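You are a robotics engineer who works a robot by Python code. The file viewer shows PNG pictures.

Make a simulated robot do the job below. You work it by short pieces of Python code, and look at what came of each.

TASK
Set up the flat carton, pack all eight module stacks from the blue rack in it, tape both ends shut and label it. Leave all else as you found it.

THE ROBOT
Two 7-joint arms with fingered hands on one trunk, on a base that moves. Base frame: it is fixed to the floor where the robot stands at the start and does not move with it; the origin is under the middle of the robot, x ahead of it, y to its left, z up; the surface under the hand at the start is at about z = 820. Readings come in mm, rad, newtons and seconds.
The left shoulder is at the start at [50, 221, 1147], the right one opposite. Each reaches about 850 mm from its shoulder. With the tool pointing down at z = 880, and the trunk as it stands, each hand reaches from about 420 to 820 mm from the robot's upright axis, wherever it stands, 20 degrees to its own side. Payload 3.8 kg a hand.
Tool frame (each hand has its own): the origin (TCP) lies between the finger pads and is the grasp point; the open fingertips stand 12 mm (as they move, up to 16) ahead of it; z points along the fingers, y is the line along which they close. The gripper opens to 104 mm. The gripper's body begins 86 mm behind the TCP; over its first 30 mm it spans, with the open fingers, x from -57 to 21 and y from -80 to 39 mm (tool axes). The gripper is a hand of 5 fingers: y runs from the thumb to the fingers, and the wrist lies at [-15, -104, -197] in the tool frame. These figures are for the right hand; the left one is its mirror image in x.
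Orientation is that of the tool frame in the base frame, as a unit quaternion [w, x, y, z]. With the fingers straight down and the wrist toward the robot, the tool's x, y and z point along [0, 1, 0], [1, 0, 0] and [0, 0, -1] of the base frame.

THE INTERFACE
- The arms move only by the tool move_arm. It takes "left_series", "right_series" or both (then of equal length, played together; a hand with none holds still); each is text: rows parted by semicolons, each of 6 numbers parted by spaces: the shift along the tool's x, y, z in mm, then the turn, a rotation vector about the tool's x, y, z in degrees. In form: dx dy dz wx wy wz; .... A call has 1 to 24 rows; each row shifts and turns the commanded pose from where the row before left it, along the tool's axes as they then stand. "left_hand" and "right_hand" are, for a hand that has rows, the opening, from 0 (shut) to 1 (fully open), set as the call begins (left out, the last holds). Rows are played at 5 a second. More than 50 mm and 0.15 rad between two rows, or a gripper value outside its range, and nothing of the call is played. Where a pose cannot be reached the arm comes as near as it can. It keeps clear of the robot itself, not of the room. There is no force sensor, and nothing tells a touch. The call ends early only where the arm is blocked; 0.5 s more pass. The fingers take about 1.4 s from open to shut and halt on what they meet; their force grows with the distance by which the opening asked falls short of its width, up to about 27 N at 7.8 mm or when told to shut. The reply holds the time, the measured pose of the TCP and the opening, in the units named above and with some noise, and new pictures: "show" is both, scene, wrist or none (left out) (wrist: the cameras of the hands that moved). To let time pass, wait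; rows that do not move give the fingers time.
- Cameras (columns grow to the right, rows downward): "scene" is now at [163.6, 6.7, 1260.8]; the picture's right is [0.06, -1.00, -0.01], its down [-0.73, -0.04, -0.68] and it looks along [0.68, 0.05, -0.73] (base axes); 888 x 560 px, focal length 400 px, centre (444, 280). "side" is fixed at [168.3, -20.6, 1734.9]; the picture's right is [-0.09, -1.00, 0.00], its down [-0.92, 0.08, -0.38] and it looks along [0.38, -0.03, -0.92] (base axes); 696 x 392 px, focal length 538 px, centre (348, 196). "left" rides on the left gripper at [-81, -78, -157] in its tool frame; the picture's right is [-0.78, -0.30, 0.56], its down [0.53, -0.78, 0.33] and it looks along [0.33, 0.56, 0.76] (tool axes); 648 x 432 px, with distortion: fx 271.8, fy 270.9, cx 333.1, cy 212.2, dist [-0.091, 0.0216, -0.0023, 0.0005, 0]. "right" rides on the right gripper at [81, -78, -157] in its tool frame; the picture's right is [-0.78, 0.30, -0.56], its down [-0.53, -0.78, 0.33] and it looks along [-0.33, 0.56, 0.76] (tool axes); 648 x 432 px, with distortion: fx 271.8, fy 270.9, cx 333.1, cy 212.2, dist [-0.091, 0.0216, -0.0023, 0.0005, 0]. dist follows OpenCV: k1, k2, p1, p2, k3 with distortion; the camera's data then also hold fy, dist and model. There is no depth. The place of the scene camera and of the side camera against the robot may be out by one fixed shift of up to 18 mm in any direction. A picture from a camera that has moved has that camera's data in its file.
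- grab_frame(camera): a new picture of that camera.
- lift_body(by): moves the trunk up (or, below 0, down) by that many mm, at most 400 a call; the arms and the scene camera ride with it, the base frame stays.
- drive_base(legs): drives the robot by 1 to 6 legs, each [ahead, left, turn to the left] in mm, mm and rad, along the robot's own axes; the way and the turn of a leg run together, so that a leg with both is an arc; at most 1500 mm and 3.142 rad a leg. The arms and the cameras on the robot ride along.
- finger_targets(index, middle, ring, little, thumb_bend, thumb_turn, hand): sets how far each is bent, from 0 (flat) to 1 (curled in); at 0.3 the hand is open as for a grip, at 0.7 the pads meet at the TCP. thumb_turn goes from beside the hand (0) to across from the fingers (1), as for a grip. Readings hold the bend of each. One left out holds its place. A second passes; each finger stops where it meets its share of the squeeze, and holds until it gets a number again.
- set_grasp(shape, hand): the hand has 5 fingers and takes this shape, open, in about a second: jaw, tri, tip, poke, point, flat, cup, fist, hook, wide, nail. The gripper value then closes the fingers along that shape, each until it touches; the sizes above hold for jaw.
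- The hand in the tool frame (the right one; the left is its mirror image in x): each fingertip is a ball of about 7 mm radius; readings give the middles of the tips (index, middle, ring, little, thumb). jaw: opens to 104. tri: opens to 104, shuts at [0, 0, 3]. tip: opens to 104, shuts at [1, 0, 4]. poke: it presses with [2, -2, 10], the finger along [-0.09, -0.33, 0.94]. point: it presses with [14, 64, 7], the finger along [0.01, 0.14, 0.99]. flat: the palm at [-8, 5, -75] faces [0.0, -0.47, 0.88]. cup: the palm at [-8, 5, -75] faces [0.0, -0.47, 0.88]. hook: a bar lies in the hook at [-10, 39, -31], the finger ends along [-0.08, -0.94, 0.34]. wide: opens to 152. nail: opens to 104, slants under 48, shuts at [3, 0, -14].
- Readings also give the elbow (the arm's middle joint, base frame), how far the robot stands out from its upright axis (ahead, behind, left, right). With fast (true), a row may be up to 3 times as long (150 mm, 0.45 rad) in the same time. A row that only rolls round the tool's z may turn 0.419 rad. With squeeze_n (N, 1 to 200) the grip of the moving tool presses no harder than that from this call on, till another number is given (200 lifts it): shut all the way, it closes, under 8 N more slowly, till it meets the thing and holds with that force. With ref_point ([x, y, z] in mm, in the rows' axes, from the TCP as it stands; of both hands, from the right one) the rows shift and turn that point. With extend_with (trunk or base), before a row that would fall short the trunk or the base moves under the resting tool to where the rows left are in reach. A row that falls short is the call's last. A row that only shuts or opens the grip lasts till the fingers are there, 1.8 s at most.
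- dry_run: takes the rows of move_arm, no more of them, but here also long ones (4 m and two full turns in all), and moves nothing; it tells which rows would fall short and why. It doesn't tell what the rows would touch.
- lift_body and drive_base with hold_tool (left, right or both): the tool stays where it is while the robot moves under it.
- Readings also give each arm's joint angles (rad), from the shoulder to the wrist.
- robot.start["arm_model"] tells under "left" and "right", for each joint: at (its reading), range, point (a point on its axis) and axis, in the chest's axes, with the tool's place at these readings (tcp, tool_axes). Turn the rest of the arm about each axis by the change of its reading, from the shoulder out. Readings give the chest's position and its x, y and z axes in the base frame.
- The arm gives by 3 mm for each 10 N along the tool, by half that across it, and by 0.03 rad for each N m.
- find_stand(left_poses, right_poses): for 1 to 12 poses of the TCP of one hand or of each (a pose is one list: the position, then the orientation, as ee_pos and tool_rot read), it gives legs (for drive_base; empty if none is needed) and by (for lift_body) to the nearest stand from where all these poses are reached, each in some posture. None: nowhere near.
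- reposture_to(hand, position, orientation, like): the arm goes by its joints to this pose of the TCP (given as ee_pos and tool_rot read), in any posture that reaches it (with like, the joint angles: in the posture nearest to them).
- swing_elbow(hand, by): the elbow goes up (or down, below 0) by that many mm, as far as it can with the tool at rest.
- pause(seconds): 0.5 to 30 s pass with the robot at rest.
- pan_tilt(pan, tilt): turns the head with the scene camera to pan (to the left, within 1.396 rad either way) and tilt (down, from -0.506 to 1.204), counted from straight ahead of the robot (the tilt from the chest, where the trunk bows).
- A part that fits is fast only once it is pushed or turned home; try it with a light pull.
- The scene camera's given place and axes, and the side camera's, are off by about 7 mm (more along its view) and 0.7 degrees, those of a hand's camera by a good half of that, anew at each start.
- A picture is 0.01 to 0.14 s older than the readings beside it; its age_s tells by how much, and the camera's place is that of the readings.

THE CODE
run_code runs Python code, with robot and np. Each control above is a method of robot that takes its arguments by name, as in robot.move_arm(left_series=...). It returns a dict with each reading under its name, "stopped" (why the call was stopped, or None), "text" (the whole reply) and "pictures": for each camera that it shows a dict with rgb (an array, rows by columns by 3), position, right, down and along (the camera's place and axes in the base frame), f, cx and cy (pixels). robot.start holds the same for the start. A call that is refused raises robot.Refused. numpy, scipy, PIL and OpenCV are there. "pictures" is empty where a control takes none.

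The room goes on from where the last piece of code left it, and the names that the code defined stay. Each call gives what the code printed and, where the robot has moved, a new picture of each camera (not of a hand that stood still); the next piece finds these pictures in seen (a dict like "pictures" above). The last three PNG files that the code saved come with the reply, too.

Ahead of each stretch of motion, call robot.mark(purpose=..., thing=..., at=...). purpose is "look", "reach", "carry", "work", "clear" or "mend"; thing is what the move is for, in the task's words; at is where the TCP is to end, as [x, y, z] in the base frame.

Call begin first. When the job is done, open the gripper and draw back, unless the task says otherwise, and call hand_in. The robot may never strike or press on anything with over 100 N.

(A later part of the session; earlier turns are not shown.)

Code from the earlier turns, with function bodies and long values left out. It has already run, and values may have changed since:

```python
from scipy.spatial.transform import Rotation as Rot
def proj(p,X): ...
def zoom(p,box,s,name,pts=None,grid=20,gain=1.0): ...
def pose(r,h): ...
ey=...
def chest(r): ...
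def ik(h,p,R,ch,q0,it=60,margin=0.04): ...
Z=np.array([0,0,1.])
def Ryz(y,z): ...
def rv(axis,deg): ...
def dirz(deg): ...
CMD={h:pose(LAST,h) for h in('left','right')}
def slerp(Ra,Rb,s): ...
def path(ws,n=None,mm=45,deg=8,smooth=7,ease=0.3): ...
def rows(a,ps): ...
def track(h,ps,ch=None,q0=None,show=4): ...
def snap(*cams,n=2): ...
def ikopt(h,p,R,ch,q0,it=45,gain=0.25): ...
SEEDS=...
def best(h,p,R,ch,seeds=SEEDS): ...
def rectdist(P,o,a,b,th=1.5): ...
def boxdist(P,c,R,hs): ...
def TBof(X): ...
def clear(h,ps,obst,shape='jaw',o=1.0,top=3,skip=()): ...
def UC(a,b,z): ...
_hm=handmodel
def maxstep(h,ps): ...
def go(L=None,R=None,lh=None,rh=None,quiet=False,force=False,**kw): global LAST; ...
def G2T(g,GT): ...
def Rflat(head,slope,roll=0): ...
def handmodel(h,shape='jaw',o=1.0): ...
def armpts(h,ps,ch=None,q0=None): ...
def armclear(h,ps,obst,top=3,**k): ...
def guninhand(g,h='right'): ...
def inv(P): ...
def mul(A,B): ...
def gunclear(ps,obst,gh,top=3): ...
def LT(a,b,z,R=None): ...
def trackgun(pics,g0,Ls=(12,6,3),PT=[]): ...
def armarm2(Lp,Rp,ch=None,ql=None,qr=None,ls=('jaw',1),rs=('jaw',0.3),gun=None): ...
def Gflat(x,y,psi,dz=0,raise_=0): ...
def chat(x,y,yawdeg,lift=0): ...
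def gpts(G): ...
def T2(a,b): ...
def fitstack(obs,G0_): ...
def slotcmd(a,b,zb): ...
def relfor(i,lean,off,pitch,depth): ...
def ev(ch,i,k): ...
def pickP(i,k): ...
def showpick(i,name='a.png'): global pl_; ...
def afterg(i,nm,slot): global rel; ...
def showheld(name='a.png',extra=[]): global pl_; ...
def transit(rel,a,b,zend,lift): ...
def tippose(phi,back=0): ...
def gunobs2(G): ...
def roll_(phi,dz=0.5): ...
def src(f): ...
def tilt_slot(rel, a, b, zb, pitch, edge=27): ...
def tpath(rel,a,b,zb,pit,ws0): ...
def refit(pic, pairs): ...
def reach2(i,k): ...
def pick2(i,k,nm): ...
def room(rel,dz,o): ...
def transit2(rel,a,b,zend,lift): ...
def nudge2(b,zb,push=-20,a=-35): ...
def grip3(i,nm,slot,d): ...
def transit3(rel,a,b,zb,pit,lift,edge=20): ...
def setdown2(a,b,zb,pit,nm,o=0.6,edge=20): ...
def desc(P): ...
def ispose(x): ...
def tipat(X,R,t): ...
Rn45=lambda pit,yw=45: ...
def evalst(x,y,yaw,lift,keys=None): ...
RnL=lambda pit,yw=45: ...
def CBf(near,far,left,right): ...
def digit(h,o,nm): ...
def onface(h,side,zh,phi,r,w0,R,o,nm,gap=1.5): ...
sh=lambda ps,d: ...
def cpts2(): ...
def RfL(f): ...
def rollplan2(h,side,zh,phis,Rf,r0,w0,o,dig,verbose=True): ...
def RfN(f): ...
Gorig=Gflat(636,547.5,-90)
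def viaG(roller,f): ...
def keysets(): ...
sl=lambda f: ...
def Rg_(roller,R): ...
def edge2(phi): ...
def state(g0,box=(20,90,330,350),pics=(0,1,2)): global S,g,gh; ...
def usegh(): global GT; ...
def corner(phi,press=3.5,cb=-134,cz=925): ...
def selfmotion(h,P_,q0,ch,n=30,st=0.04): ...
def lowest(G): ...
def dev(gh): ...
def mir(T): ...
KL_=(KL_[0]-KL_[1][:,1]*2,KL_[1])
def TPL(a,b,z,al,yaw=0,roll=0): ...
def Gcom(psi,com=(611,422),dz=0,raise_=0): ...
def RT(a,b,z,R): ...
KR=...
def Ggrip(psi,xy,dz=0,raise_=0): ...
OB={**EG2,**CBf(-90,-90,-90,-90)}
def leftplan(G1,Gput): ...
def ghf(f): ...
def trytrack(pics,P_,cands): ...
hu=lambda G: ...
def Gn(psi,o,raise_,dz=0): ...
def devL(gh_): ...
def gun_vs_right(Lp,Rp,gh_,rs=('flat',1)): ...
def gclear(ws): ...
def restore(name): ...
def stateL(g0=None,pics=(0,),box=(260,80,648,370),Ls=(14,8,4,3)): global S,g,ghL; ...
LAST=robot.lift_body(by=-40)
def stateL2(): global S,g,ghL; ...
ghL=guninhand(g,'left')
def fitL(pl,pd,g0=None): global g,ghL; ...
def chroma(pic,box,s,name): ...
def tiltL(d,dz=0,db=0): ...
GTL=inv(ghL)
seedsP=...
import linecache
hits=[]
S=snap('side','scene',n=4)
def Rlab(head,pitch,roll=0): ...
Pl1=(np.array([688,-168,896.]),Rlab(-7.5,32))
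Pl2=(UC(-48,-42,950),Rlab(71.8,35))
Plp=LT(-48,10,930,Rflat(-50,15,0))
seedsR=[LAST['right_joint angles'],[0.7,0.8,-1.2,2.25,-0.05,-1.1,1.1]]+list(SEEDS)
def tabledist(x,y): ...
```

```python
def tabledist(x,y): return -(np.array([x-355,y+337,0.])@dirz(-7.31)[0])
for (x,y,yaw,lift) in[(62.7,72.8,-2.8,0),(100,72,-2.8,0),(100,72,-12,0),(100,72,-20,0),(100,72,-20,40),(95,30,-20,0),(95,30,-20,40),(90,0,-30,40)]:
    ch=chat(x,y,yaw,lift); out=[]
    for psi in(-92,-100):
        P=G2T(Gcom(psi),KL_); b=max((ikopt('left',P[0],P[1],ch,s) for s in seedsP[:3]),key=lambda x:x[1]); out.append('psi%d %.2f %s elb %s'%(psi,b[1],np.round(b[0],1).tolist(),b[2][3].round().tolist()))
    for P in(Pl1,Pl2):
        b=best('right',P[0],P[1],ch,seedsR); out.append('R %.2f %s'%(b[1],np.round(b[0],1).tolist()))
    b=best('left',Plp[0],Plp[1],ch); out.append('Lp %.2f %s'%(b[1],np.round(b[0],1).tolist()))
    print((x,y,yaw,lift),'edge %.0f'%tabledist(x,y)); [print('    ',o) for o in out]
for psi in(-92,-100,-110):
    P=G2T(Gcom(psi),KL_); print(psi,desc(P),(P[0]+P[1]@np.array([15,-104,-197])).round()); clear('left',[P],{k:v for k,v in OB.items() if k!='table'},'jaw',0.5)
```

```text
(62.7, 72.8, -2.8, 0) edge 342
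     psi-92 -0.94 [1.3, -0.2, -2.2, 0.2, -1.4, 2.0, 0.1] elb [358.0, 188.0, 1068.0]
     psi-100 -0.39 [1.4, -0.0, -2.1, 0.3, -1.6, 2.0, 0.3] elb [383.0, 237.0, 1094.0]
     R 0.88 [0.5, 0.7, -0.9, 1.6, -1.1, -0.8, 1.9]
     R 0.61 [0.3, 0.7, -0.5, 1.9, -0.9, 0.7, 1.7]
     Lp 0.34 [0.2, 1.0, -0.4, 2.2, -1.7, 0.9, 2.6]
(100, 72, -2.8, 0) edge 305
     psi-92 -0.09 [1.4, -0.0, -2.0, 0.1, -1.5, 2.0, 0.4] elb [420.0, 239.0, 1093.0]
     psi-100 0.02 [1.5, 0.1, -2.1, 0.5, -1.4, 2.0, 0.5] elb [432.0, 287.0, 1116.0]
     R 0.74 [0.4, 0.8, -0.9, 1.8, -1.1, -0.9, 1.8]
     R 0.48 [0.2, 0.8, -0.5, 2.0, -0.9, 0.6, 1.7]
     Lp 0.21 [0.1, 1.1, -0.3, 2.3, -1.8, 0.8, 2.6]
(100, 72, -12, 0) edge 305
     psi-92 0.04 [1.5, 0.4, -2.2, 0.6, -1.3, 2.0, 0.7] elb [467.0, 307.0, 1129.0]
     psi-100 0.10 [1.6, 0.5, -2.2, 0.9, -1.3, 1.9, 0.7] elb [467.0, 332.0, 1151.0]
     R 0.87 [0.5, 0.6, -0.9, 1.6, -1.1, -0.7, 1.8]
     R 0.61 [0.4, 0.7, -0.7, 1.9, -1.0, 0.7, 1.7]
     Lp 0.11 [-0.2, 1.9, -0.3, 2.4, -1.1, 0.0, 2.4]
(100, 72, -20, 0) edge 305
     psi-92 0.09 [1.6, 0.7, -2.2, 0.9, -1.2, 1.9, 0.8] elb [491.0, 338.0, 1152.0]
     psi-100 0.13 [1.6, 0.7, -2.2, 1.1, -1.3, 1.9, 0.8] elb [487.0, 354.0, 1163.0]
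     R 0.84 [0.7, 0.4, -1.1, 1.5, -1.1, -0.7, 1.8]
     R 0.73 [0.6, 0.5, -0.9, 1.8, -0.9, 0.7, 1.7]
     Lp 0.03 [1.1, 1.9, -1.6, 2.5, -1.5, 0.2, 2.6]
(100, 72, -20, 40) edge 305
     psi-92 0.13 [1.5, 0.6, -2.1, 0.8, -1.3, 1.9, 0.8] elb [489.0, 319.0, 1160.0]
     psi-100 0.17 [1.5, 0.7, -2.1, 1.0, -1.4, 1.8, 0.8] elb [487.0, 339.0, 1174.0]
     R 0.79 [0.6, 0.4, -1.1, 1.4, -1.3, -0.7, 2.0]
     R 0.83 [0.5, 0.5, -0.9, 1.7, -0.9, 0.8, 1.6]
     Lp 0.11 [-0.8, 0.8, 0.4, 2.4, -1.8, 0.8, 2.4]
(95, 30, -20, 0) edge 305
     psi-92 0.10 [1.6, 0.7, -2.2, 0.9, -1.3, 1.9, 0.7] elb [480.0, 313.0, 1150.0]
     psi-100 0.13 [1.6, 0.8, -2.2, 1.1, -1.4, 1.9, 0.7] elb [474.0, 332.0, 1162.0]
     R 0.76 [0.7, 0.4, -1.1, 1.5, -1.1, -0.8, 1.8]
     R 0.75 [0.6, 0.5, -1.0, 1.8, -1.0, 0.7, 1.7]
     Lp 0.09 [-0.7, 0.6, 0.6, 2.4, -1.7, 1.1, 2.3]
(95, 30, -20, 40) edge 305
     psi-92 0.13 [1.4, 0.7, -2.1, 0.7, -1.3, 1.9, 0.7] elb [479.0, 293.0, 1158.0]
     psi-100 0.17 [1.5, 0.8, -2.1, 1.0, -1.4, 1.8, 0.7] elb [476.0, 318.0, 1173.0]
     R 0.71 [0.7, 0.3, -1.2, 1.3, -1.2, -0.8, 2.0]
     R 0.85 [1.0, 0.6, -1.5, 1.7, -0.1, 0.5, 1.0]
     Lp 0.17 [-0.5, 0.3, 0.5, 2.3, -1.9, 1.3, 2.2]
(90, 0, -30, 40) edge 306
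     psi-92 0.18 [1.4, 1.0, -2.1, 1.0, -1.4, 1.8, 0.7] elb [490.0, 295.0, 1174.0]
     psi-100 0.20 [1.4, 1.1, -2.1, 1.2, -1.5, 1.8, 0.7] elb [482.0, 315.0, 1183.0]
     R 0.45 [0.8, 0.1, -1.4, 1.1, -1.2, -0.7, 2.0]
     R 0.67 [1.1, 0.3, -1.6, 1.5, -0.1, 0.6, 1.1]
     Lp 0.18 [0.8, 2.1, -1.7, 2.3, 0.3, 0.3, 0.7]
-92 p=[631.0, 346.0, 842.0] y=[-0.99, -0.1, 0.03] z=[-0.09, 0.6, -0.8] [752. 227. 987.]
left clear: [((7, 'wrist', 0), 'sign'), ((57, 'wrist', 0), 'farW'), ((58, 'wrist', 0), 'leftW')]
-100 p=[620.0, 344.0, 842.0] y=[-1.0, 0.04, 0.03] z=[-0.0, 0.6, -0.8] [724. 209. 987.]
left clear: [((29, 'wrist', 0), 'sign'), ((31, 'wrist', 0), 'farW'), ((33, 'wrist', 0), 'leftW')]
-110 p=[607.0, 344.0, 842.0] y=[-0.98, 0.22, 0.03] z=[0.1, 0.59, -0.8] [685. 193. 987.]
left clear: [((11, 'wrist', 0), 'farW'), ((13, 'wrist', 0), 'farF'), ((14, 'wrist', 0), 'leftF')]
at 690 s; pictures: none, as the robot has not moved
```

```python
Mv=np.diag([1,-1,1.]); 
def knifeL(pitch=37,roll=0):
    # pivot the left knife grip about the pinch line, and roll it about the handle
    a=np.radians(7.5); hv=np.array([-np.sin(a),np.cos(a),0]); h_=np.array([np.cos(a),np.sin(a),0])
    R=rv(h_,roll)@rv(hv,pitch-37)@KL_[1]; return (KL_[0],R)
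print(knifeL(0)[1].round(2))
OBn={k:v for k,v in OB.items() if k!='table'}
def mind(h,P,obst,shape='jaw',o=.5):
    S_,N=handmodel(h,shape,o); Pw=P[0]+S_[:,:3]@P[1].T; r=[]
    for k,ob in obst.items():
        dd=(boxdist(Pw,*ob[1:]) if ob[0]=='box' else rectdist(Pw,*ob[1:]))-S_[:,3]; r.append((round(float(dd.min())),k))
    return min(r)
for st in[(62.7,72.8,-2.8,0),(90,72,-12,40)]:
  ch=chat(*st); print(st)
  for psi in(-95,-105,-120,-135,-150):
    out=[]
    for pitch in(0,15,28):
      for roll in(0,10):
        P=G2T(Gcom(psi),knifeL(pitch,roll)); b=max((ikopt('left',P[0],P[1],ch,s) for s in seedsP[:3]),key=lambda x:x[1]); out.append('p%d r%d: %.2f/%d'%(pitch,roll,b[1],mind('left',P,OBn)[0]))
    print(psi,out,np.round(b[0],1),(P[0]+P[1]@np.array([15,-104,-197])).round())
```

```text
[[ 1.   0.1  0. ]
 [ 0.1 -1.  -0. ]
 [ 0.   0.  -1. ]]
(62.7, 72.8, -2.8, 0)
-95 ['p0 r0: -0.08/59', 'p0 r10: 0.27/74', 'p15 r0: -0.26/45', 'p15 r10: 0.21/74', 'p28 r0: -0.37/29', 'p28 r10: 0.13/63'] [ 1.4  0.1 -1.9  0.3 -1.5  1.9  0.4] [ 711.  243. 1022.]
-105 ['p0 r0: -0.03/71', 'p0 r10: 0.30/86', 'p15 r0: 0.06/65', 'p15 r10: 0.27/71', 'p28 r0: -0.03/48', 'p28 r10: 0.22/54'] [ 1.6  0.3 -2.1  0.8 -1.4  1.8  0.6] [ 678.  228. 1022.]
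-120 ['p0 r0: 0.17/91', 'p0 r10: 0.33/92', 'p15 r0: 0.19/62', 'p15 r10: 0.32/64', 'p28 r0: 0.17/31', 'p28 r10: 0.28/42'] [ 1.7  0.5 -2.1  1.2 -1.6  1.7  0.5] [ 626.  217. 1022.]
-135 ['p0 r0: 0.23/86', 'p0 r10: 0.35/94', 'p15 r0: 0.25/55', 'p15 r10: 0.35/64', 'p28 r0: 0.23/24', 'p28 r10: 0.32/38'] [ 1.7  0.6 -2.1  1.5 -1.8  1.7  0.5] [ 572.  220. 1022.]
-150 ['p0 r0: 0.27/81', 'p0 r10: 0.36/99', 'p15 r0: 0.28/50', 'p15 r10: 0.37/69', 'p28 r0: 0.26/22', 'p28 r10: 0.34/41'] [ 1.7  0.8 -2.1  1.7 -2.   1.7  0.4] [ 521.  237. 1022.]
(90, 72, -12, 40)
-95 ['p0 r0: 0.23/59', 'p0 r10: 0.41/74', 'p15 r0: 0.19/45', 'p15 r10: 0.35/74', 'p28 r0: 0.12/29', 'p28 r10: 0.28/63'] [ 1.5  0.6 -2.   0.9 -1.4  1.7  0.8] [ 711.  243. 1022.]
-105 ['p0 r0: 0.26/71', 'p0 r10: 0.40/86', 'p15 r0: 0.24/65', 'p15 r10: 0.36/71', 'p28 r0: 0.19/48', 'p28 r10: 0.30/54'] [ 1.5  0.7 -2.   1.2 -1.5  1.7  0.8] [ 678.  228. 1022.]
-120 ['p0 r0: 0.28/91', 'p0 r10: 0.40/92', 'p15 r0: 0.27/62', 'p15 r10: 0.37/64', 'p28 r0: 0.24/31', 'p28 r10: 0.32/42'] [ 1.6  0.8 -2.1  1.5 -1.7  1.7  0.7] [ 626.  217. 1022.]
-135 ['p0 r0: 0.29/86', 'p0 r10: 0.39/94', 'p15 r0: 0.28/55', 'p15 r10: 0.37/64', 'p28 r0: 0.25/24', 'p28 r10: 0.32/38'] [ 1.6  0.9 -2.1  1.7 -1.9  1.7  0.6] [ 572.  220. 1022.]
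-150 ['p0 r0: 0.30/81', 'p0 r10: 0.39/99', 'p15 r0: 0.28/50', 'p15 r10: 0.37/69', 'p28 r0: 0.25/22', 'p28 r10: 0.33/41'] [ 1.5  1.1 -2.   1.9 -2.1  1.7  0.5] [ 521.  237. 1022.]
at 690 s; pictures: none, as the robot has not moved
```

```python
psi=-96
Gfin=Gcom(psi); h_=hu(Gfin)
def Gdown(psi,raise_,roll,dz=0,com=(611,422)):
    G0=Gcom(psi,com); G=Gflat(G0[0][0],G0[0][1],psi,0,raise_); G=(G[0],rv(G[1][:,0],roll)@G[1])
    return (G[0]+Z*(820-lowest(G)+dz),G[1])
Gd=Gdown(psi,20,9); Pd=mul(Gd,GTL); print(Gd[0],desc(Pd))
Pfin=G2T(Gfin,knifeL(15,10)); print(desc(Pfin),np.degrees(Rot.from_matrix(Pfin[1]@Pd[1].T).magnitude()))
L0=CMD['left']; Pup=(Pd[0]+Z*60,Pd[1])
wl=[L0,(np.array([640,345,1085.]),slerp(L0[1],Pd[1],.35)),(np.array([630,350,1045.]),slerp(L0[1],Pd[1],.78)),Pup]
Lp=path(wl,smooth=15); print(len(Lp))
print(track('left',Lp+[Pd,Pfin],show=2))
gunclear(Lp,OB,ghL); clear('left',Lp+[Pd,Pfin],OBn,'jaw',.3); armclear('left',Lp+[Pd,Pfin],OB)
print([ (mul(P,ghL)[1][2]).round(2).tolist() for P in Lp[::3]])
print(robot.dry_run(left_series=rows(CMD['left'],Lp+[Pd,Pfin]))['text'])
```

```text
[648.9 543.7 847.7] p=[627.0, 351.0, 911.0] y=[-0.96, -0.19, -0.19] z=[0.12, 0.32, -0.94]
p=[626.0, 345.0, 842.0] y=[-0.99, -0.01, -0.14] z=[0.13, 0.26, -0.96] 10.968186184682136
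17
left 0 [ 641.1  334.8 1077.5] [0.7, 1.17, -0.47, 1.48, -0.53, 1.01, 1.24] e 0 0 elb [ 217.  547. 1100.] wr [ 544.  528. 1134.]
left 2 [ 640.7  338.2 1080. ] [0.94, 1.1, -0.59, 1.34, -0.71, 1.25, 1.31] e 0 0 elb [ 249.  534. 1109.] wr [ 573.  532. 1168.]
left 4 [ 640.3  342.3 1083. ] [1.18, 0.99, -0.7, 1.16, -0.88, 1.52, 1.31] e 0 0 elb [ 288.  513. 1126.] wr [ 607.  526. 1206.]
left 6 [ 638.8  345.5 1080.1] [1.38, 0.86, -0.84, 0.97, -1.03, 1.77, 1.24] e 0 0 elb [ 324.  486. 1150.] wr [ 641.  506. 1236.]
left 8 [ 635.7  347.1 1067.9] [1.53, 0.74, -0.99, 0.82, -1.17, 1.94, 1.11] e 0 0 elb [ 350.  456. 1173.] wr [ 670.  471. 1251.]
left 10 [ 632.6  348.7 1055.5] [1.76, 0.66, -1.52, 0.72, -1.02, 1.97, 0.92] e 0 0 elb [ 365.  432. 1215.] wr [ 691.  426. 1257.]
left 12 [ 629.9  350.  1037.1] [1.88, 0.55, -1.88, 0.69, -0.95, 1.97, 0.76] e 0 0 elb [ 376.  404. 1235.] wr [ 704.  378. 1246.]
left 14 [ 628.1  350.6 1002.3] [1.85, 0.48, -1.95, 0.73, -1.07, 1.95, 0.69] e 0 0 elb [ 384.  387. 1226.] wr [ 708.  332. 1210.]
left 16 [626.6 351.1 970.6] [1.81, 0.43, -2.02, 0.77, -1.18, 1.93, 0.64] e 0 0 elb [ 390.  373. 1216.] wr [ 707.  294. 1172.]
left 18 [625.8 345.  841.9] [1.56, 0.31, -2.04, 0.57, -1.26, 1.77, 0.39] e 0 0 elb [ 396.  337. 1144.] wr [ 704.  280. 1041.]
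(array([ 1.6,  0.3, -2. ,  0.6, -1.3,  1.8,  0.4]), np.float64(0.04111364167126069), np.float64(0.040000000000000036))
gun clear: [((43, 4, 0), 'leftF'), ((43, 4, 0), 'leftW'), ((48, 4, 0), 'farF')]
left clear: [((74, 'palm', 18), 'leftW'), ((76, 'lit', 18), 'leftF'), ((81, 'lit', 18), 'nearF')]
left arm clear: [((91, 9, 18), 'sign'), ((118, 9, 18), 'farW'), ((119, 9, 18), 'leftF')]
[[0.88, -0.47, 0.05], [0.94, -0.28, 0.18], [0.92, -0.08, 0.38], [0.8, 0.08, 0.59], [0.6, 0.16, 0.78], [0.4, 0.16, 0.9]]
every row is in reach
left fingertips at the last pose, as now bent (base frame): [[610.0, 353.0, 838.0], [609.0, 336.0, 830.0], [617.0, 316.0, 834.0], [576.0, 295.0, 836.0], [640.0, 346.0, 839.0]]
at 690 s; pictures: scene, side
```

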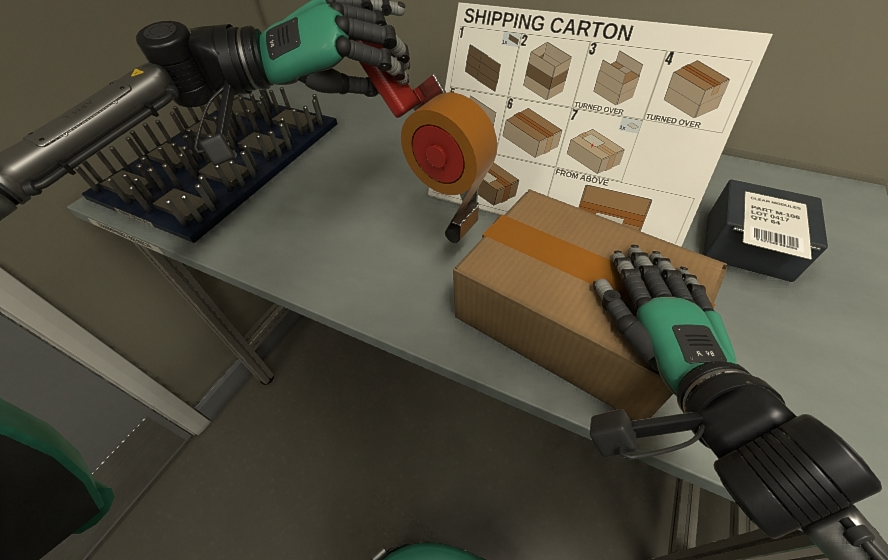

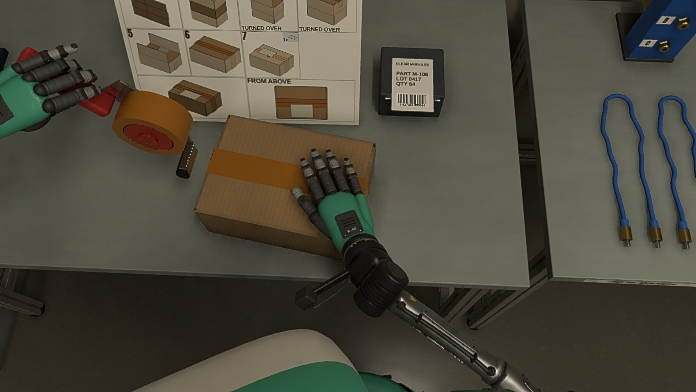

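```python
psi=-98
Gd=Gdown(psi,20,9); Pd=mul(Gd,GTL)
for k,(m1,m2,up) in enumerate([((632,345,1078),(612,350,1010),35),((625,345,1075),(600,350,1000),35),((615,345,1075),(590,350,1000),35)]):
    Pup=(Pd[0]+Z*up,Pd[1])
    wl=[L0,(np.array(m1,float),slerp(L0[1],Pd[1],.35)),(np.array(m2,float),slerp(L0[1],Pd[1],.78)),Pup]
    Lp=path(wl,smooth=15); qs=[]; q=LAST['left_joint angles']
    for P in Lp: q=ik('left',*P,chest(LAST),q)[0]; qs.append(q)
    print(len(Lp),np.round(np.array(qs)[:,5],2).tolist(),[round(lowest(mul(P,ghL))) for P in Lp])
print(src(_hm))
def Rlab2(head,pitch,dl): return Rlab(head,pitch)@rv(np.array([0,1.,0]),dl)
for pitch in(30,36,42):
  for dl in(0,12,20):
    R=Rlab2(-7.5,pitch,dl); P=(np.array([688,-168,902.]),R); print(pitch,dl,(P[0]+R@np.array([81,-78,-157])).round(),end=' ')
    clear('right',[P],{k:v for k,v in OB.items() if k not in('label','disp')},'jaw',.3)
```

```text
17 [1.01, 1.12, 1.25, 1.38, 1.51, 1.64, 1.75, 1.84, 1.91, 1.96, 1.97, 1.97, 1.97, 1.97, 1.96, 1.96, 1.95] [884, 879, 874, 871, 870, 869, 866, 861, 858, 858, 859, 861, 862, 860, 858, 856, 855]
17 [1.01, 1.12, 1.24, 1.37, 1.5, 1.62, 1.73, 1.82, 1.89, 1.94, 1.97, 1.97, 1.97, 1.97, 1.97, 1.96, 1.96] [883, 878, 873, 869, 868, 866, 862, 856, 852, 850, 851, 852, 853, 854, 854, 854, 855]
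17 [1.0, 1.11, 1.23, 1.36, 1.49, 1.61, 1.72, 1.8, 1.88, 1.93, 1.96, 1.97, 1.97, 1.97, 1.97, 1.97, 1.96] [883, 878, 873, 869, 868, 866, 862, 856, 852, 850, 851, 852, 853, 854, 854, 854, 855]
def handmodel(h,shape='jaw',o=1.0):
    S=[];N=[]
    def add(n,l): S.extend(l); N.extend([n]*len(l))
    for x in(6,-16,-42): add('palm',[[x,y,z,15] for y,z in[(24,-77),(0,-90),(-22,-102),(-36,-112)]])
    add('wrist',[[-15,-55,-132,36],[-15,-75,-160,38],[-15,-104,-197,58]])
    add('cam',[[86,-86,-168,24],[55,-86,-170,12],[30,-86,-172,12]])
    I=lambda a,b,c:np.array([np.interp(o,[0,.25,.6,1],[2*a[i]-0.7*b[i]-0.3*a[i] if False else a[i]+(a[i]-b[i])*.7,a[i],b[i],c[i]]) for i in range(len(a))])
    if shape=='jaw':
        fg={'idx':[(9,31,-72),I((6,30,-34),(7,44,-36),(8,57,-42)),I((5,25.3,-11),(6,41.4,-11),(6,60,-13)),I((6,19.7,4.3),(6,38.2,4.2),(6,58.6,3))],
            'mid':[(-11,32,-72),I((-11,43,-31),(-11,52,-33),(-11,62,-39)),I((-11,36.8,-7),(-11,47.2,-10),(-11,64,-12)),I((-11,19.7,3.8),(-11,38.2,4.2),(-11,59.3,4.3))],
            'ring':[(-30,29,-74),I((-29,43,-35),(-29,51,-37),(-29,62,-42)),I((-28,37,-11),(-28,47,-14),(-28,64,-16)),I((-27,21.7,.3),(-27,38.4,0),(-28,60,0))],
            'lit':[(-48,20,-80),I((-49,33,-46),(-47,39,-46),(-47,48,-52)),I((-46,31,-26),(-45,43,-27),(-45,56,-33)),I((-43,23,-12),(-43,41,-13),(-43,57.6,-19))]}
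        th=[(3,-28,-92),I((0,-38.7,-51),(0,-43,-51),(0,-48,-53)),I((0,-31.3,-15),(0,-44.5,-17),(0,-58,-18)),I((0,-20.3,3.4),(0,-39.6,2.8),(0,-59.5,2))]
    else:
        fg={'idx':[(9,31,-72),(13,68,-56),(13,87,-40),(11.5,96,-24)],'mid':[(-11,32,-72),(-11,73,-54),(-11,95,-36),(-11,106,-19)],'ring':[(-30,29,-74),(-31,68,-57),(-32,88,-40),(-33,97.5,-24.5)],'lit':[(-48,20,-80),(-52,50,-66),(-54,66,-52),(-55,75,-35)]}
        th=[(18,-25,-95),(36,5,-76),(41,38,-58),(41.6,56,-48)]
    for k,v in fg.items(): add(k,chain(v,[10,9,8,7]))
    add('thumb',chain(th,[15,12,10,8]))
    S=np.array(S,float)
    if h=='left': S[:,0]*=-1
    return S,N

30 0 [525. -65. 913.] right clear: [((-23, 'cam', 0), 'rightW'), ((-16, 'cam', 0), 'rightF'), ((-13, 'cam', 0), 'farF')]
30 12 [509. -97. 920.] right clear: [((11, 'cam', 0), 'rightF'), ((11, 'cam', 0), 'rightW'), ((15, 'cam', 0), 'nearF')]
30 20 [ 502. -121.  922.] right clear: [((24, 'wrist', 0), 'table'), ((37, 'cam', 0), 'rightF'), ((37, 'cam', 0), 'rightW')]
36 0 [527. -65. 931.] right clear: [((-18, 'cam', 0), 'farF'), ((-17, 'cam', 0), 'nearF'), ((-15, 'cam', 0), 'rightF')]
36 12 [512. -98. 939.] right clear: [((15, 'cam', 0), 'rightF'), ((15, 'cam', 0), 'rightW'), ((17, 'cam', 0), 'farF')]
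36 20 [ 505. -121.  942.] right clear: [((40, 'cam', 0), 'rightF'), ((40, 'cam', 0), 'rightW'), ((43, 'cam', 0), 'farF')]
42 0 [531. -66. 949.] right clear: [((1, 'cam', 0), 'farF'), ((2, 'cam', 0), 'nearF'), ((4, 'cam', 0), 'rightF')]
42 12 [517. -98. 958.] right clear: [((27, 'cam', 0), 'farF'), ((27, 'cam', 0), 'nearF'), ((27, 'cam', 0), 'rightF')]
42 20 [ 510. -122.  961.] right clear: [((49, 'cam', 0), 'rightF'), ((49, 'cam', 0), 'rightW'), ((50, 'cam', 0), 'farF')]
at 690 s; pictures: none, as the robot has not moved
```

```python
Pup=(Pd[0]+Z*40,Pd[1])
wl=[L0,(np.array([634,345,1082.]),slerp(L0[1],Pd[1],.35)),(np.array([618,350,1020.]),slerp(L0[1],Pd[1],.78)),Pup]
Lp=path(wl,smooth=15); n=len(Lp); print(n,[round(lowest(mul(P,ghL))) for P in Lp])
dlab=dirz(-7.5)[0]
Rk=Rlab2(-7.5,33,18); Pk=(np.array([688,-168,901.]),Rk); Phov=(Pk[0]-dlab*55+Z*22,Rk)
R0=CMD['right']
wr=[R0,(R0[0]+Z*45-ey*8,R0[1]),(np.array([560,-100,950.]),slerp(R0[1],Rk,.5)),Phov]
Rp=path(wr,n=n-4,smooth=12); Rp+= [Phov]*4
print(track('right',Rp,show=4)); clear('right',Rp[2:],OB,'flat',1,top=4); clear('right',[Phov],OB,'jaw',1,top=4); armclear('right',Rp,OB); armarm2(Lp,Rp,ls=('jaw',.3),rs=('flat',1)); gunclear(Lp,OB,ghL)
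print(maxstep('right',Rp),maxstep('left',Lp))
print(robot.dry_run(left_series=rows(CMD['left'],Lp),right_series=rows(CMD['right'],Rp))['text'])
```

```text
17 [884, 880, 876, 874, 873, 873, 871, 867, 865, 865, 867, 870, 871, 869, 865, 862, 860]
right 0 [497.2  -0.9 877.6] [0.2, 0.64, -0.72, 2.28, -0.06, -1.01, 0.74] e 0 0 elb [ 129. -314.  947.] wr [ 336.  -69. 1018.]
right 4 [526.5 -51.  927.8] [0.16, 0.76, -0.54, 2.34, -0.03, -0.87, 0.81] e 0 0 elb [ 118. -345.  969.] wr [ 345. -118. 1040.]
right 8 [ 582.  -118.1  941.7] [0.02, 0.71, -0.32, 2.17, -0.23, -0.49, 0.97] e 0 0 elb [  90. -337.  960.] wr [ 375. -178. 1001.]
right 12 [ 633.5 -160.8  923. ] [0.01, 0.38, -0.13, 1.87, -0.48, -0.08, 1.01] e 0 0 elb [  90. -257.  914.] wr [ 415. -208.  935.]
right 16 [ 633.5 -160.8  923. ] [0.01, 0.38, -0.13, 1.87, -0.48, -0.08, 1.01] e 0 0 elb [  90. -257.  914.] wr [ 415. -208.  935.]
(array([ 0. ,  0.4, -0.1,  1.9, -0.5, -0.1,  1. ]), np.float64(0.0028955837919512743), np.float64(0.16454971409700025))
right clear: [((39, 'lit', 0), 'farF'), ((42, 'lit', 0), 'rightF'), ((44, 'thumb', 0), 'nearF'), ((45, 'thumb', 0), 'nearW')]
right clear: [((44, 'thumb', 0), 'table'), ((47, 'cam', 0), 'rightF'), ((47, 'cam', 0), 'rightW'), ((50, 'cam', 0), 'nearF')]
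right arm clear: [((65, 9, 12), 'table'), ((82, 9, 0), 'nearW'), ((84, 9, 0), 'nearF')]
arm-arm (307, 'idx', 'thumb', 1)
gun clear: [((40, 0, 16), 'table'), ((43, 4, 0), 'leftF'), ((43, 4, 0), 'leftW')]
(np.float64(23.3), np.float64(4.1)) (np.float64(17.2), np.float64(7.9))
every row is in reach
left fingertips at the last pose, as now bent (base frame): [[607.0, 356.0, 946.0], [609.0, 340.0, 938.0], [620.0, 321.0, 942.0], [583.0, 294.0, 941.0], [638.0, 354.0, 949.0]]
right fingertips at the last pose, as now bent (base frame): [[663.0, -161.0, 1020.0], [677.0, -183.0, 1021.0], [671.0, -204.0, 1013.0], [652.0, -227.0, 997.0], [619.0, -134.0, 1002.0]]
at 690 s; pictures: scene, side
```

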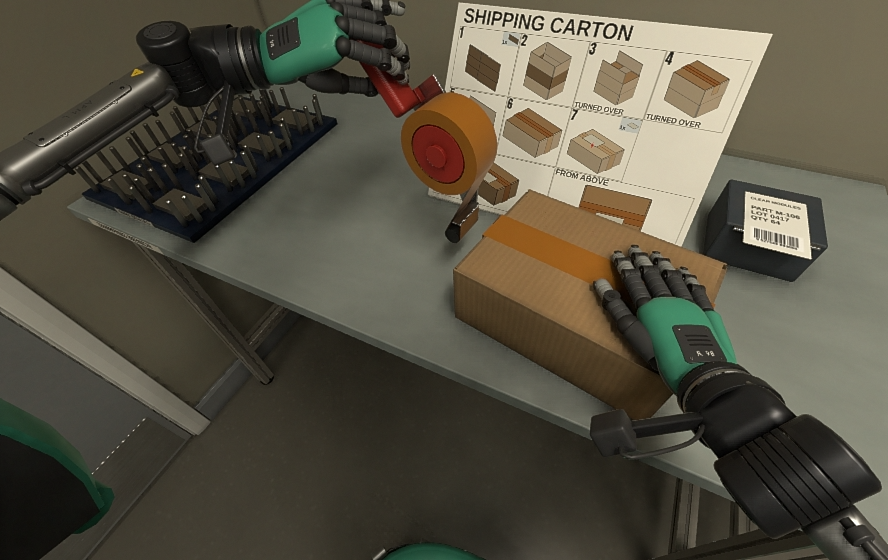

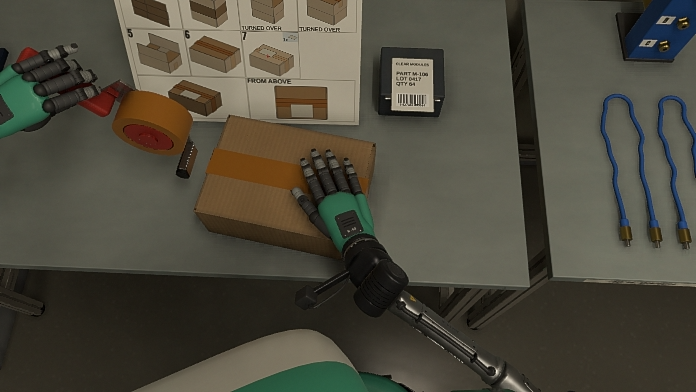

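```python
def Plab2(b,z,pitch=35,a=-48,dl=18): return (UC(a,b,z),Rlab2(71.8,pitch,dl))
Ppeel=(Pk[0]-dlab*50+Z*60,Rlab2(-7.5,38,18))
wr2=[Ppeel,(np.array([570,-95,1005.]),Rlab2(30,38,18)),Plab2(-45,1000),Plab2(-42,950)]
test=Rp[2:13:2]+[Pk]+path(wr2,n=12)
print(robot.dry_run(right_series=rows(CMD['right'],test))['text'])
print(track('right',Rp+[Pk]+path(wr2,n=12),show=2))
for P in(Pk,Plab2(-42,950)):
    for s in seedsR:
        b=ikopt('right',*P,chest(LAST),s); print(np.round(b[0],1),round(b[1],2),b[2][3].round(),b[2][5].round())
    print()
clear('right',[Plab2(-42,950)],OB,'jaw',0,top=5)
```

```text
every row is in reach
right fingertips at the last pose, as now bent (base frame): [[501.0, 72.0, 1045.0], [525.0, 81.0, 1046.0], [544.0, 71.0, 1038.0], [563.0, 47.0, 1022.0], [466.0, 33.0, 1029.0]]
right 0 [497.2  -0.9 877.6] [0.2, 0.64, -0.72, 2.28, -0.06, -1.01, 0.74] e 0 0 elb [ 129. -314.  947.] wr [ 336.  -69. 1018.]
right 2 [504.6 -18.1 909.2] [0.21, 0.69, -0.65, 2.34, -0.01, -1.01, 0.75] e 0 0 elb [ 131. -328.  957.] wr [ 337.  -86. 1042.]
right 4 [526.5 -51.  927.8] [0.16, 0.76, -0.54, 2.34, -0.03, -0.87, 0.81] e 0 0 elb [ 118. -345.  969.] wr [ 345. -118. 1040.]
right 6 [552.  -87.  942.5] [0.08, 0.79, -0.42, 2.29, -0.09, -0.7, 0.9] e 0 0 elb [ 103. -354.  975.] wr [ 357. -151. 1030.]
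right 8 [ 582.  -118.1  941.7] [0.02, 0.71, -0.32, 2.17, -0.23, -0.49, 0.97] e 0 0 elb [  90. -337.  960.] wr [ 375. -178. 1001.]
right 10 [ 610.4 -141.7  931.5] [-0.0, 0.54, -0.23, 2.01, -0.38, -0.27, 1.01] e 0 0 elb [  85. -299.  934.] wr [ 396. -195.  965.]
right 12 [ 633.5 -160.8  923. ] [0.01, 0.38, -0.13, 1.87, -0.48, -0.08, 1.01] e 0 0 elb [  90. -257.  914.] wr [ 415. -208.  935.]
right 14 [ 633.5 -160.8  923. ] [0.01, 0.38, -0.13, 1.87, -0.48, -0.08, 1.01] e 0 0 elb [  90. -257.  914.] wr [ 415. -208.  935.]
right 16 [ 633.5 -160.8  923. ] [0.01, 0.38, -0.13, 1.87, -0.48, -0.08, 1.01] e 0 0 elb [  90. -257.  914.] wr [ 415. -208.  935.]
right 18 [ 628.3 -151.6  967.5] [0.13, 0.74, -0.29, 2.0, -0.3, -0.28, 1.19] e 0 0 elb [ 114. -345.  968.] wr [ 417. -220.  998.]
right 20 [ 603.4 -127.5  983.5] [0.18, 0.96, -0.37, 2.02, -0.14, -0.09, 1.24] e 0 0 elb [ 119. -388. 1016.] wr [ 414. -243. 1014.]
right 22 [ 574.6  -99.2 1001.7] [0.37, 1.15, -0.57, 2.0, -0.05, 0.17, 1.33] e 0 0 elb [ 135. -416. 1067.] wr [ 424. -262. 1032.]
right 24 [ 544.3  -51.3 1003.3] [0.62, 1.14, -0.84, 1.93, -0.14, 0.43, 1.45] e 0 0 elb [ 164. -414. 1077.] wr [ 446. -251. 1030.]
right 26 [ 515.3   -1.9 1001.5] [0.79, 1.03, -0.99, 1.83, -0.26, 0.66, 1.55] e 0 0 elb [ 199. -396. 1066.] wr [ 475. -221. 1024.]
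right 28 [493.3  37.2 981.2] [0.85, 0.88, -1.08, 1.71, -0.33, 0.84, 1.56] e 0 0 elb [ 230. -369. 1049.] wr [ 499. -186. 1001.]
right 29 [493.8  39.1 950. ] [0.81, 0.84, -1.09, 1.64, -0.34, 0.87, 1.49] e 0 0 elb [ 230. -360. 1036.] wr [ 500. -184.  969.]
(array([ 0.8,  0.8, -1.1,  1.6, -0.3,  0.9,  1.5]), np.float64(0.0048868760385900436), np.float64(0.16454971409700025))
[ 0.2  0.3 -0.2  1.6 -0.5  0.   1. ] 0.71 [ 141. -241.  914.] [ 470. -215.  913.]
[ 0.3  0.6 -0.5  1.6 -1.5 -0.3  2.3] 0.73 [ 160. -318.  956.] [ 470. -215.  913.]
[ 0.2  0.3 -0.1  1.6 -1.   0.   1.5] 0.7 [ 141. -238.  913.] [ 470. -215.  913.]
[ 0.2  0.3 -0.2  1.6 -0.1  0.   0.6] 0.72 [ 141. -243.  915.] [ 470. -215.  913.]
[ 0.2  0.3 -0.2  1.6  1.1  0.  -0.5] 0.74 [ 142. -249.  917.] [ 470. -215.  913.]
[ 0.2  0.3 -0.2  1.6 -0.7  0.   1.2] 0.71 [ 141. -241.  914.] [ 470. -215.  913.]
[ 0.2  0.3 -0.1  1.6 -1.1  0.   1.6] 0.7 [ 141. -237.  913.] [ 470. -215.  913.]
[ 0.4  0.7 -0.6  1.6  1.8  0.4 -0.8] 0.91 [ 169. -335.  973.] [ 470. -215.  913.]

[ 1.   0.9 -1.4  1.6 -0.1  0.8  1.3] 0.87 [ 248. -370. 1071.] [ 500. -184.  969.]
[ 1.1  0.9 -1.4  1.6 -0.1  0.8  1.3] 0.87 [ 250. -370. 1075.] [ 500. -184.  969.]
[ 1.1  0.9 -1.4  1.6 -0.   0.8  1.3] 0.87 [ 251. -371. 1077.] [ 500. -184.  969.]
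[ 0.4  0.5 -0.4  1.6  2.1 -1.2 -1.2] 0.76 [ 186. -280.  942.] [ 500. -184.  969.]
[ 0.4  0.5 -0.4  1.6  2.1 -1.2 -1.2] 0.77 [ 185. -277.  941.] [ 500. -184.  969.]
[ 0.4  0.5 -0.4  1.6  2.1 -1.2 -1.2] 0.76 [ 186. -279.  942.] [ 500. -184.  969.]
[ 0.6  0.7 -0.7  1.6 -0.7  1.   1.7] 0.87 [ 205. -330.  986.] [ 500. -184.  969.]
[ 1.   0.9 -1.4  1.6 -0.1  0.8  1.3] 0.87 [ 249. -370. 1073.] [ 500. -184.  969.]

right clear: [((4, 'thumb', 0), 'nearF'), ((7, 'thumb', 0), 'rightF'), ((25, 'lit', 0), 'farF'), ((26, 'thumb', 0), 'rightW'), ((37, 'thumb', 0), 'nearW')]
at 690 s; pictures: scene, side
```

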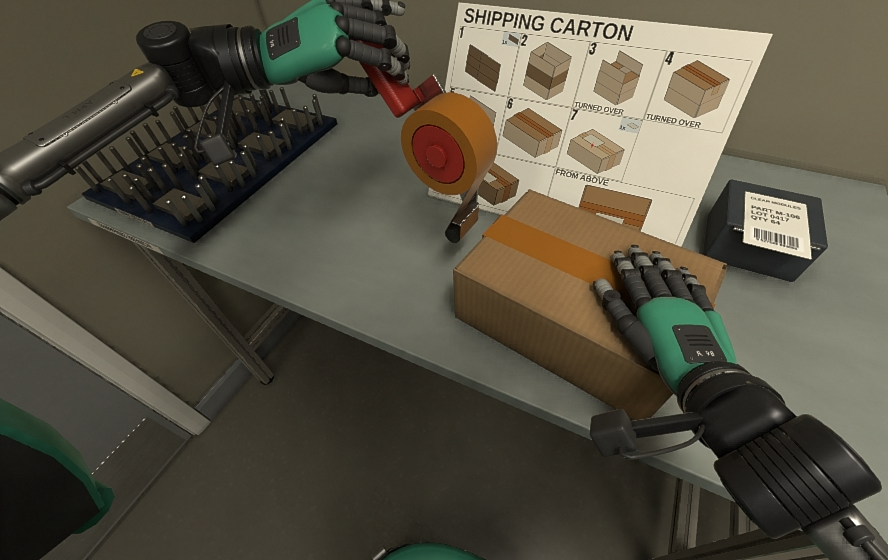

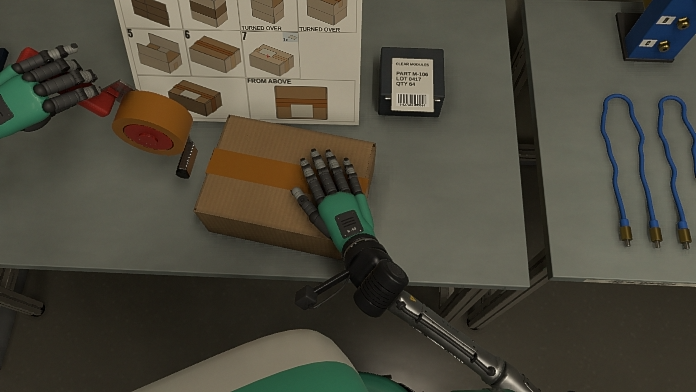

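```python
robot.mark(purpose='carry',thing='tape gun, back to its place',at=[float(x) for x in Pd[0].round()])
go(L=Lp[:14],R=Rp[:14])
S=snap('left','scene','side','right',n=3)
g=trackgun([S[0],S[1]],mul(pose(LAST,'left'),ghL),Ls=(14,8,4,3)); ghL=guninhand(g,'left')
print(g[0],g[1].round(3).tolist(),'lowest',lowest(g),'dev',devL(ghL),LAST['left_bend'],LAST['left_joint angles'],LAST['right_joint angles'],LAST['chest position'])
zoom(S[0],(260,80,648,370),3.0,'l.png',gain=1.8,pts=proj(S[0],gpts(g)))
zoom(S[1],(100,0,560,300),2.6,'s.png',gain=1.3,pts=proj(S[1],gpts(g)+gpts(Gorig)))
```

```text
left [620.  349.7 998.2] err [-0.  -0.5  0.9] 1.0deg w 15.9 q [1.7, 0.6, -1.56, 0.83, -1.28, 2.01, 0.78] elb [375.0, 416.0, 1195.0]
right [ 634.4 -161.3  924.3] err [ 0.9 -0.5  1.3] 0.3deg w 96.2 q [0.01, 0.37, -0.13, 1.88, -0.42, -0.09, 0.94] elb [93.0, -257.0, 914.0]
t 693.9 stopped None chest [61.0, 69.0, 1191.5] base [62.7, 72.8, -0.049]
rms 0.65 []
rms 0.73 []
rms 0.72 []
rms 0.72 []
[('core', 30), ('roller', 10), ('core', 30), ('roller', 10)]
roller [-83.9 450.9 886.7] u,v,w in carton axes [[0.291, -0.766, 0.573], [0.866, 0.465, 0.183], [-0.407, 0.443, 0.799]] alpha 143.2
[613.7 518.5 886.7] [[0.037, 0.968, -0.248], [-0.819, 0.172, 0.548], [0.573, 0.183, 0.799]] lowest 861.3401971544815 dev [ 1.1 -1.6  0.1] [0.64, 0.6, 0.7, 0.38, 0.67, 1.0] [1.696, 0.602, -1.555, 0.831, -1.279, 2.012, 0.777] [0.014, 0.374, -0.129, 1.876, -0.422, -0.087, 0.944] [61.0, 69.0, 1191.5]
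at 694 s; pictures: scene, right, left, side, l.png, s.png
```

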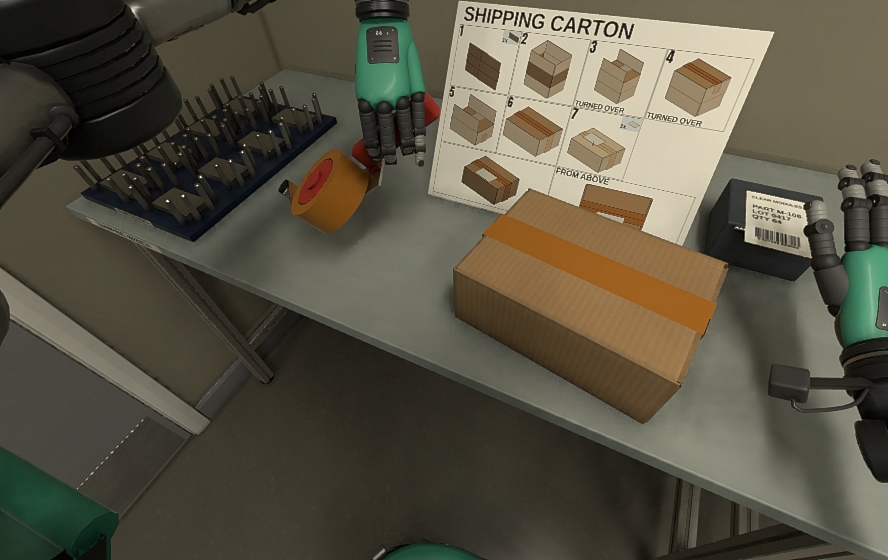

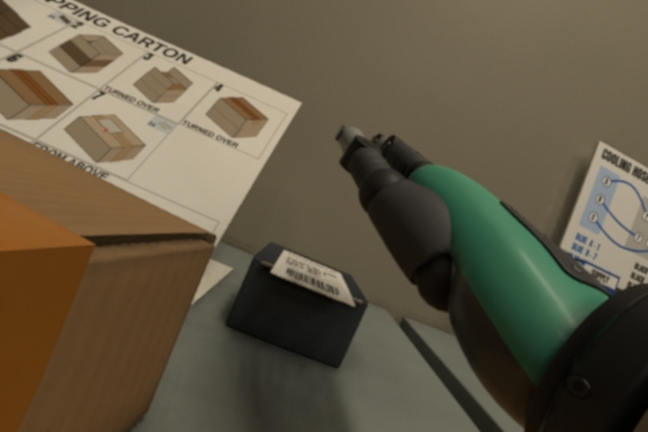

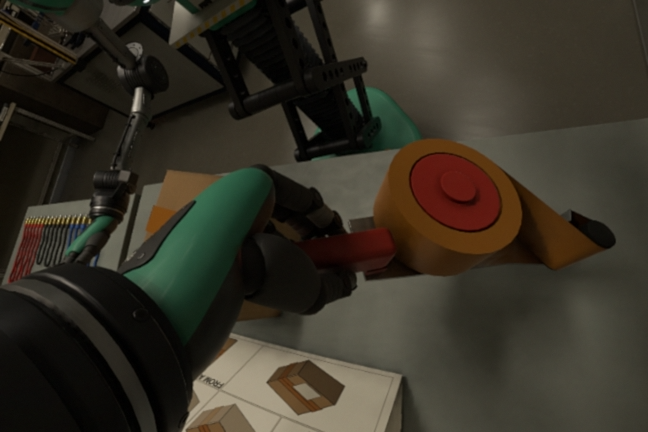

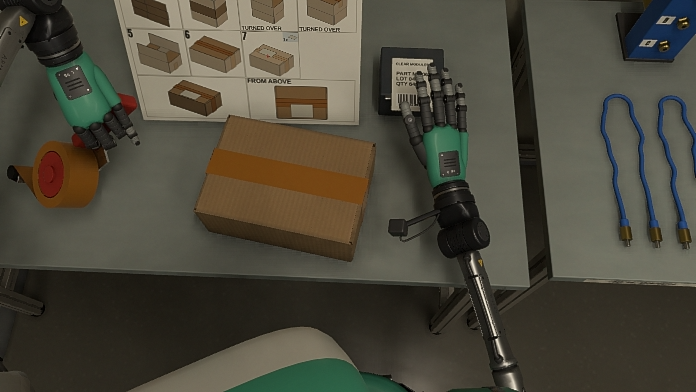

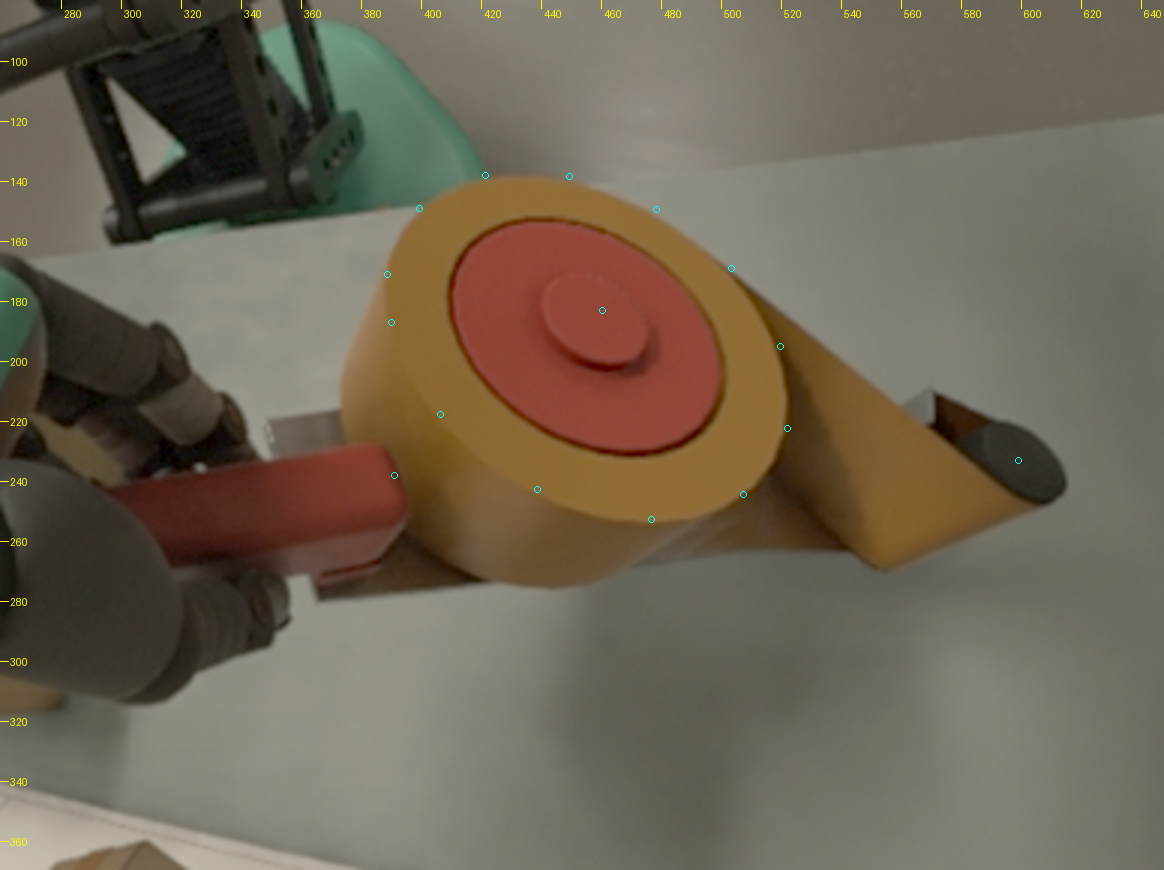

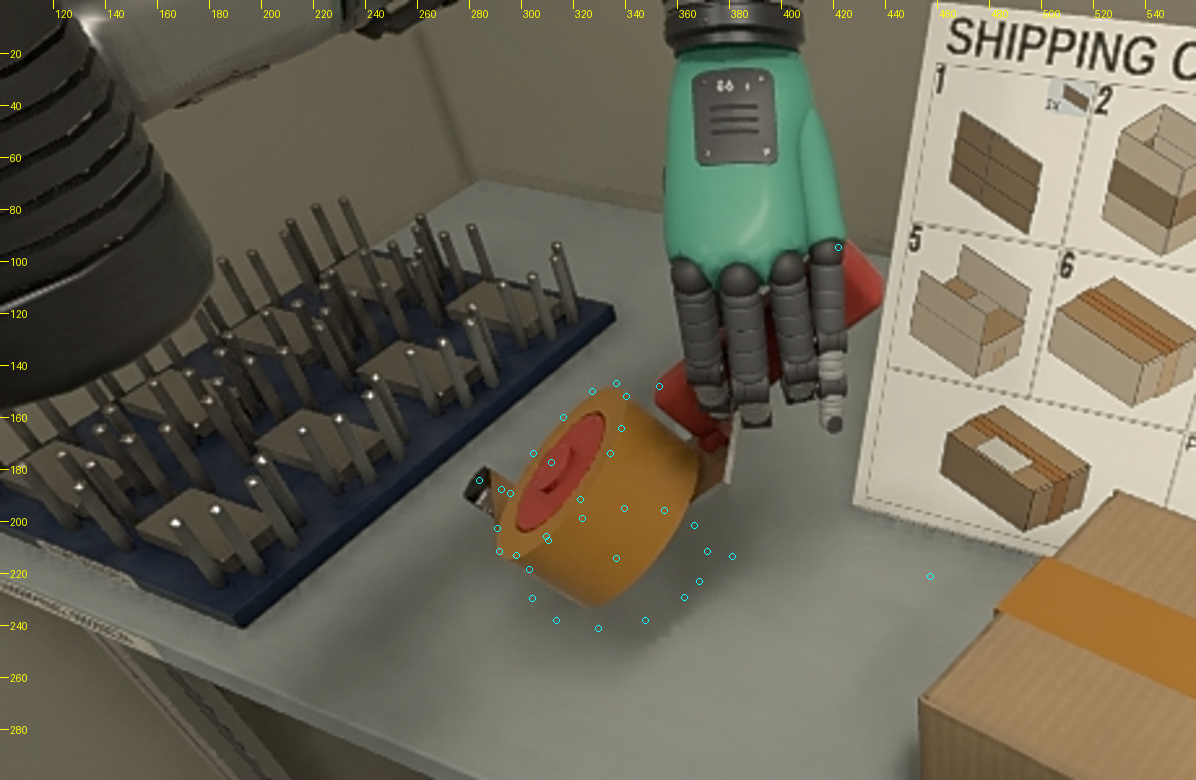

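```python
GTL=inv(ghL)
Gd=Gdown(-97,20,10,dz=0.5); Pd=mul(Gd,GTL); print(Gd[0],desc(Pd))
Lq=path([CMD['left'],((CMD['left'][0]+Pd[0])/2+Z*3,slerp(CMD['left'][1],Pd[1],.7)),Pd],n=7); print([round(lowest(mul(P,ghL))) for P in Lq],track('left',Lq,show=0))
go(L=Lq)
LAST=robot.finger_targets(hand='left',middle=0.05,ring=0.05,little=0.05); print(LAST['left_bend'])
if max(LAST['left_bend'][1:4])>0.12:
    LAST=robot.finger_targets(hand='left',middle=0.05,ring=0.05,little=0.05); print(LAST['left_bend'])
S=snap('left','scene',n=3)
g=trackgun([S[0],S[1]],mul(pose(LAST,'left'),ghL),Ls=(14,8,4,3)); ghL=guninhand(g,'left')
print(g[0],g[1].round(3).tolist(),'lowest',lowest(g),'dev',devL(ghL),LAST['left_joint angles'],LAST['left_fingertips'])
zoom(S[0],(260,80,648,370),3.0,'l.png',gain=1.8,pts=proj(S[0],gpts(g)))
```

```text
[651.  543.  848.2] p=[626.0, 353.0, 912.0] y=[-0.97, -0.17, -0.19] z=[0.13, 0.34, -0.93]
[861, 859, 856, 851, 841, 830, 821] (array([ 1.7,  0.4, -1.9,  0.8, -1.3,  1.9,  0.6]), np.float64(0.006562199978025568), np.float64(0.042101607275812025))
left [626.7 352.3 911.5] err [ 0.6 -0.4 -0.9] 0.5deg w 15.8 q [1.63, 0.44, -1.78, 0.76, -1.43, 1.92, 0.67] elb [394.0, 373.0, 1167.0]
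right [ 634.3 -161.6  924. ] err [ 0.8 -0.8  1. ] 0.3deg w 96.2 q [0.02, 0.38, -0.13, 1.88, -0.42, -0.09, 0.95] elb [88.0, -257.0, 912.0]
t 695.7 stopped None chest [60.7, 69.2, 1190.0] base [62.7, 72.8, -0.049]
[0.6, 0.22, 0.32, 0.24, 0.69, 1.0]
[0.59, 0.05, 0.07, 0.09, 0.69, 1.0]
rms 0.53 []
rms 0.59 []
rms 0.56 []
rms 0.58 []
[('core', 30), ('roller', 10), ('core', 30), ('roller', 10)]
roller [-71.5 482.1 851.9] u,v,w in carton axes [[0.228, -0.919, 0.321], [0.917, 0.313, 0.246], [-0.326, 0.238, 0.915]] alpha 160.8
[635.2 544.3 851.9] [[-0.071, 0.969, -0.235], [-0.945, 0.011, 0.328], [0.321, 0.246, 0.915]] lowest 823.8333365868921 dev [5.7 1.5 2. ] [1.627, 0.443, -1.777, 0.757, -1.428, 1.92, 0.667] [[-6.9, 21.5, 4.2], [10.7, 99.9, -13.5], [33.1, 90.4, -17.7], [56.2, 70.3, -28.6], [-0.9, -8.4, 2.5]]
at 698 s; pictures: scene, left, side, l.png
```

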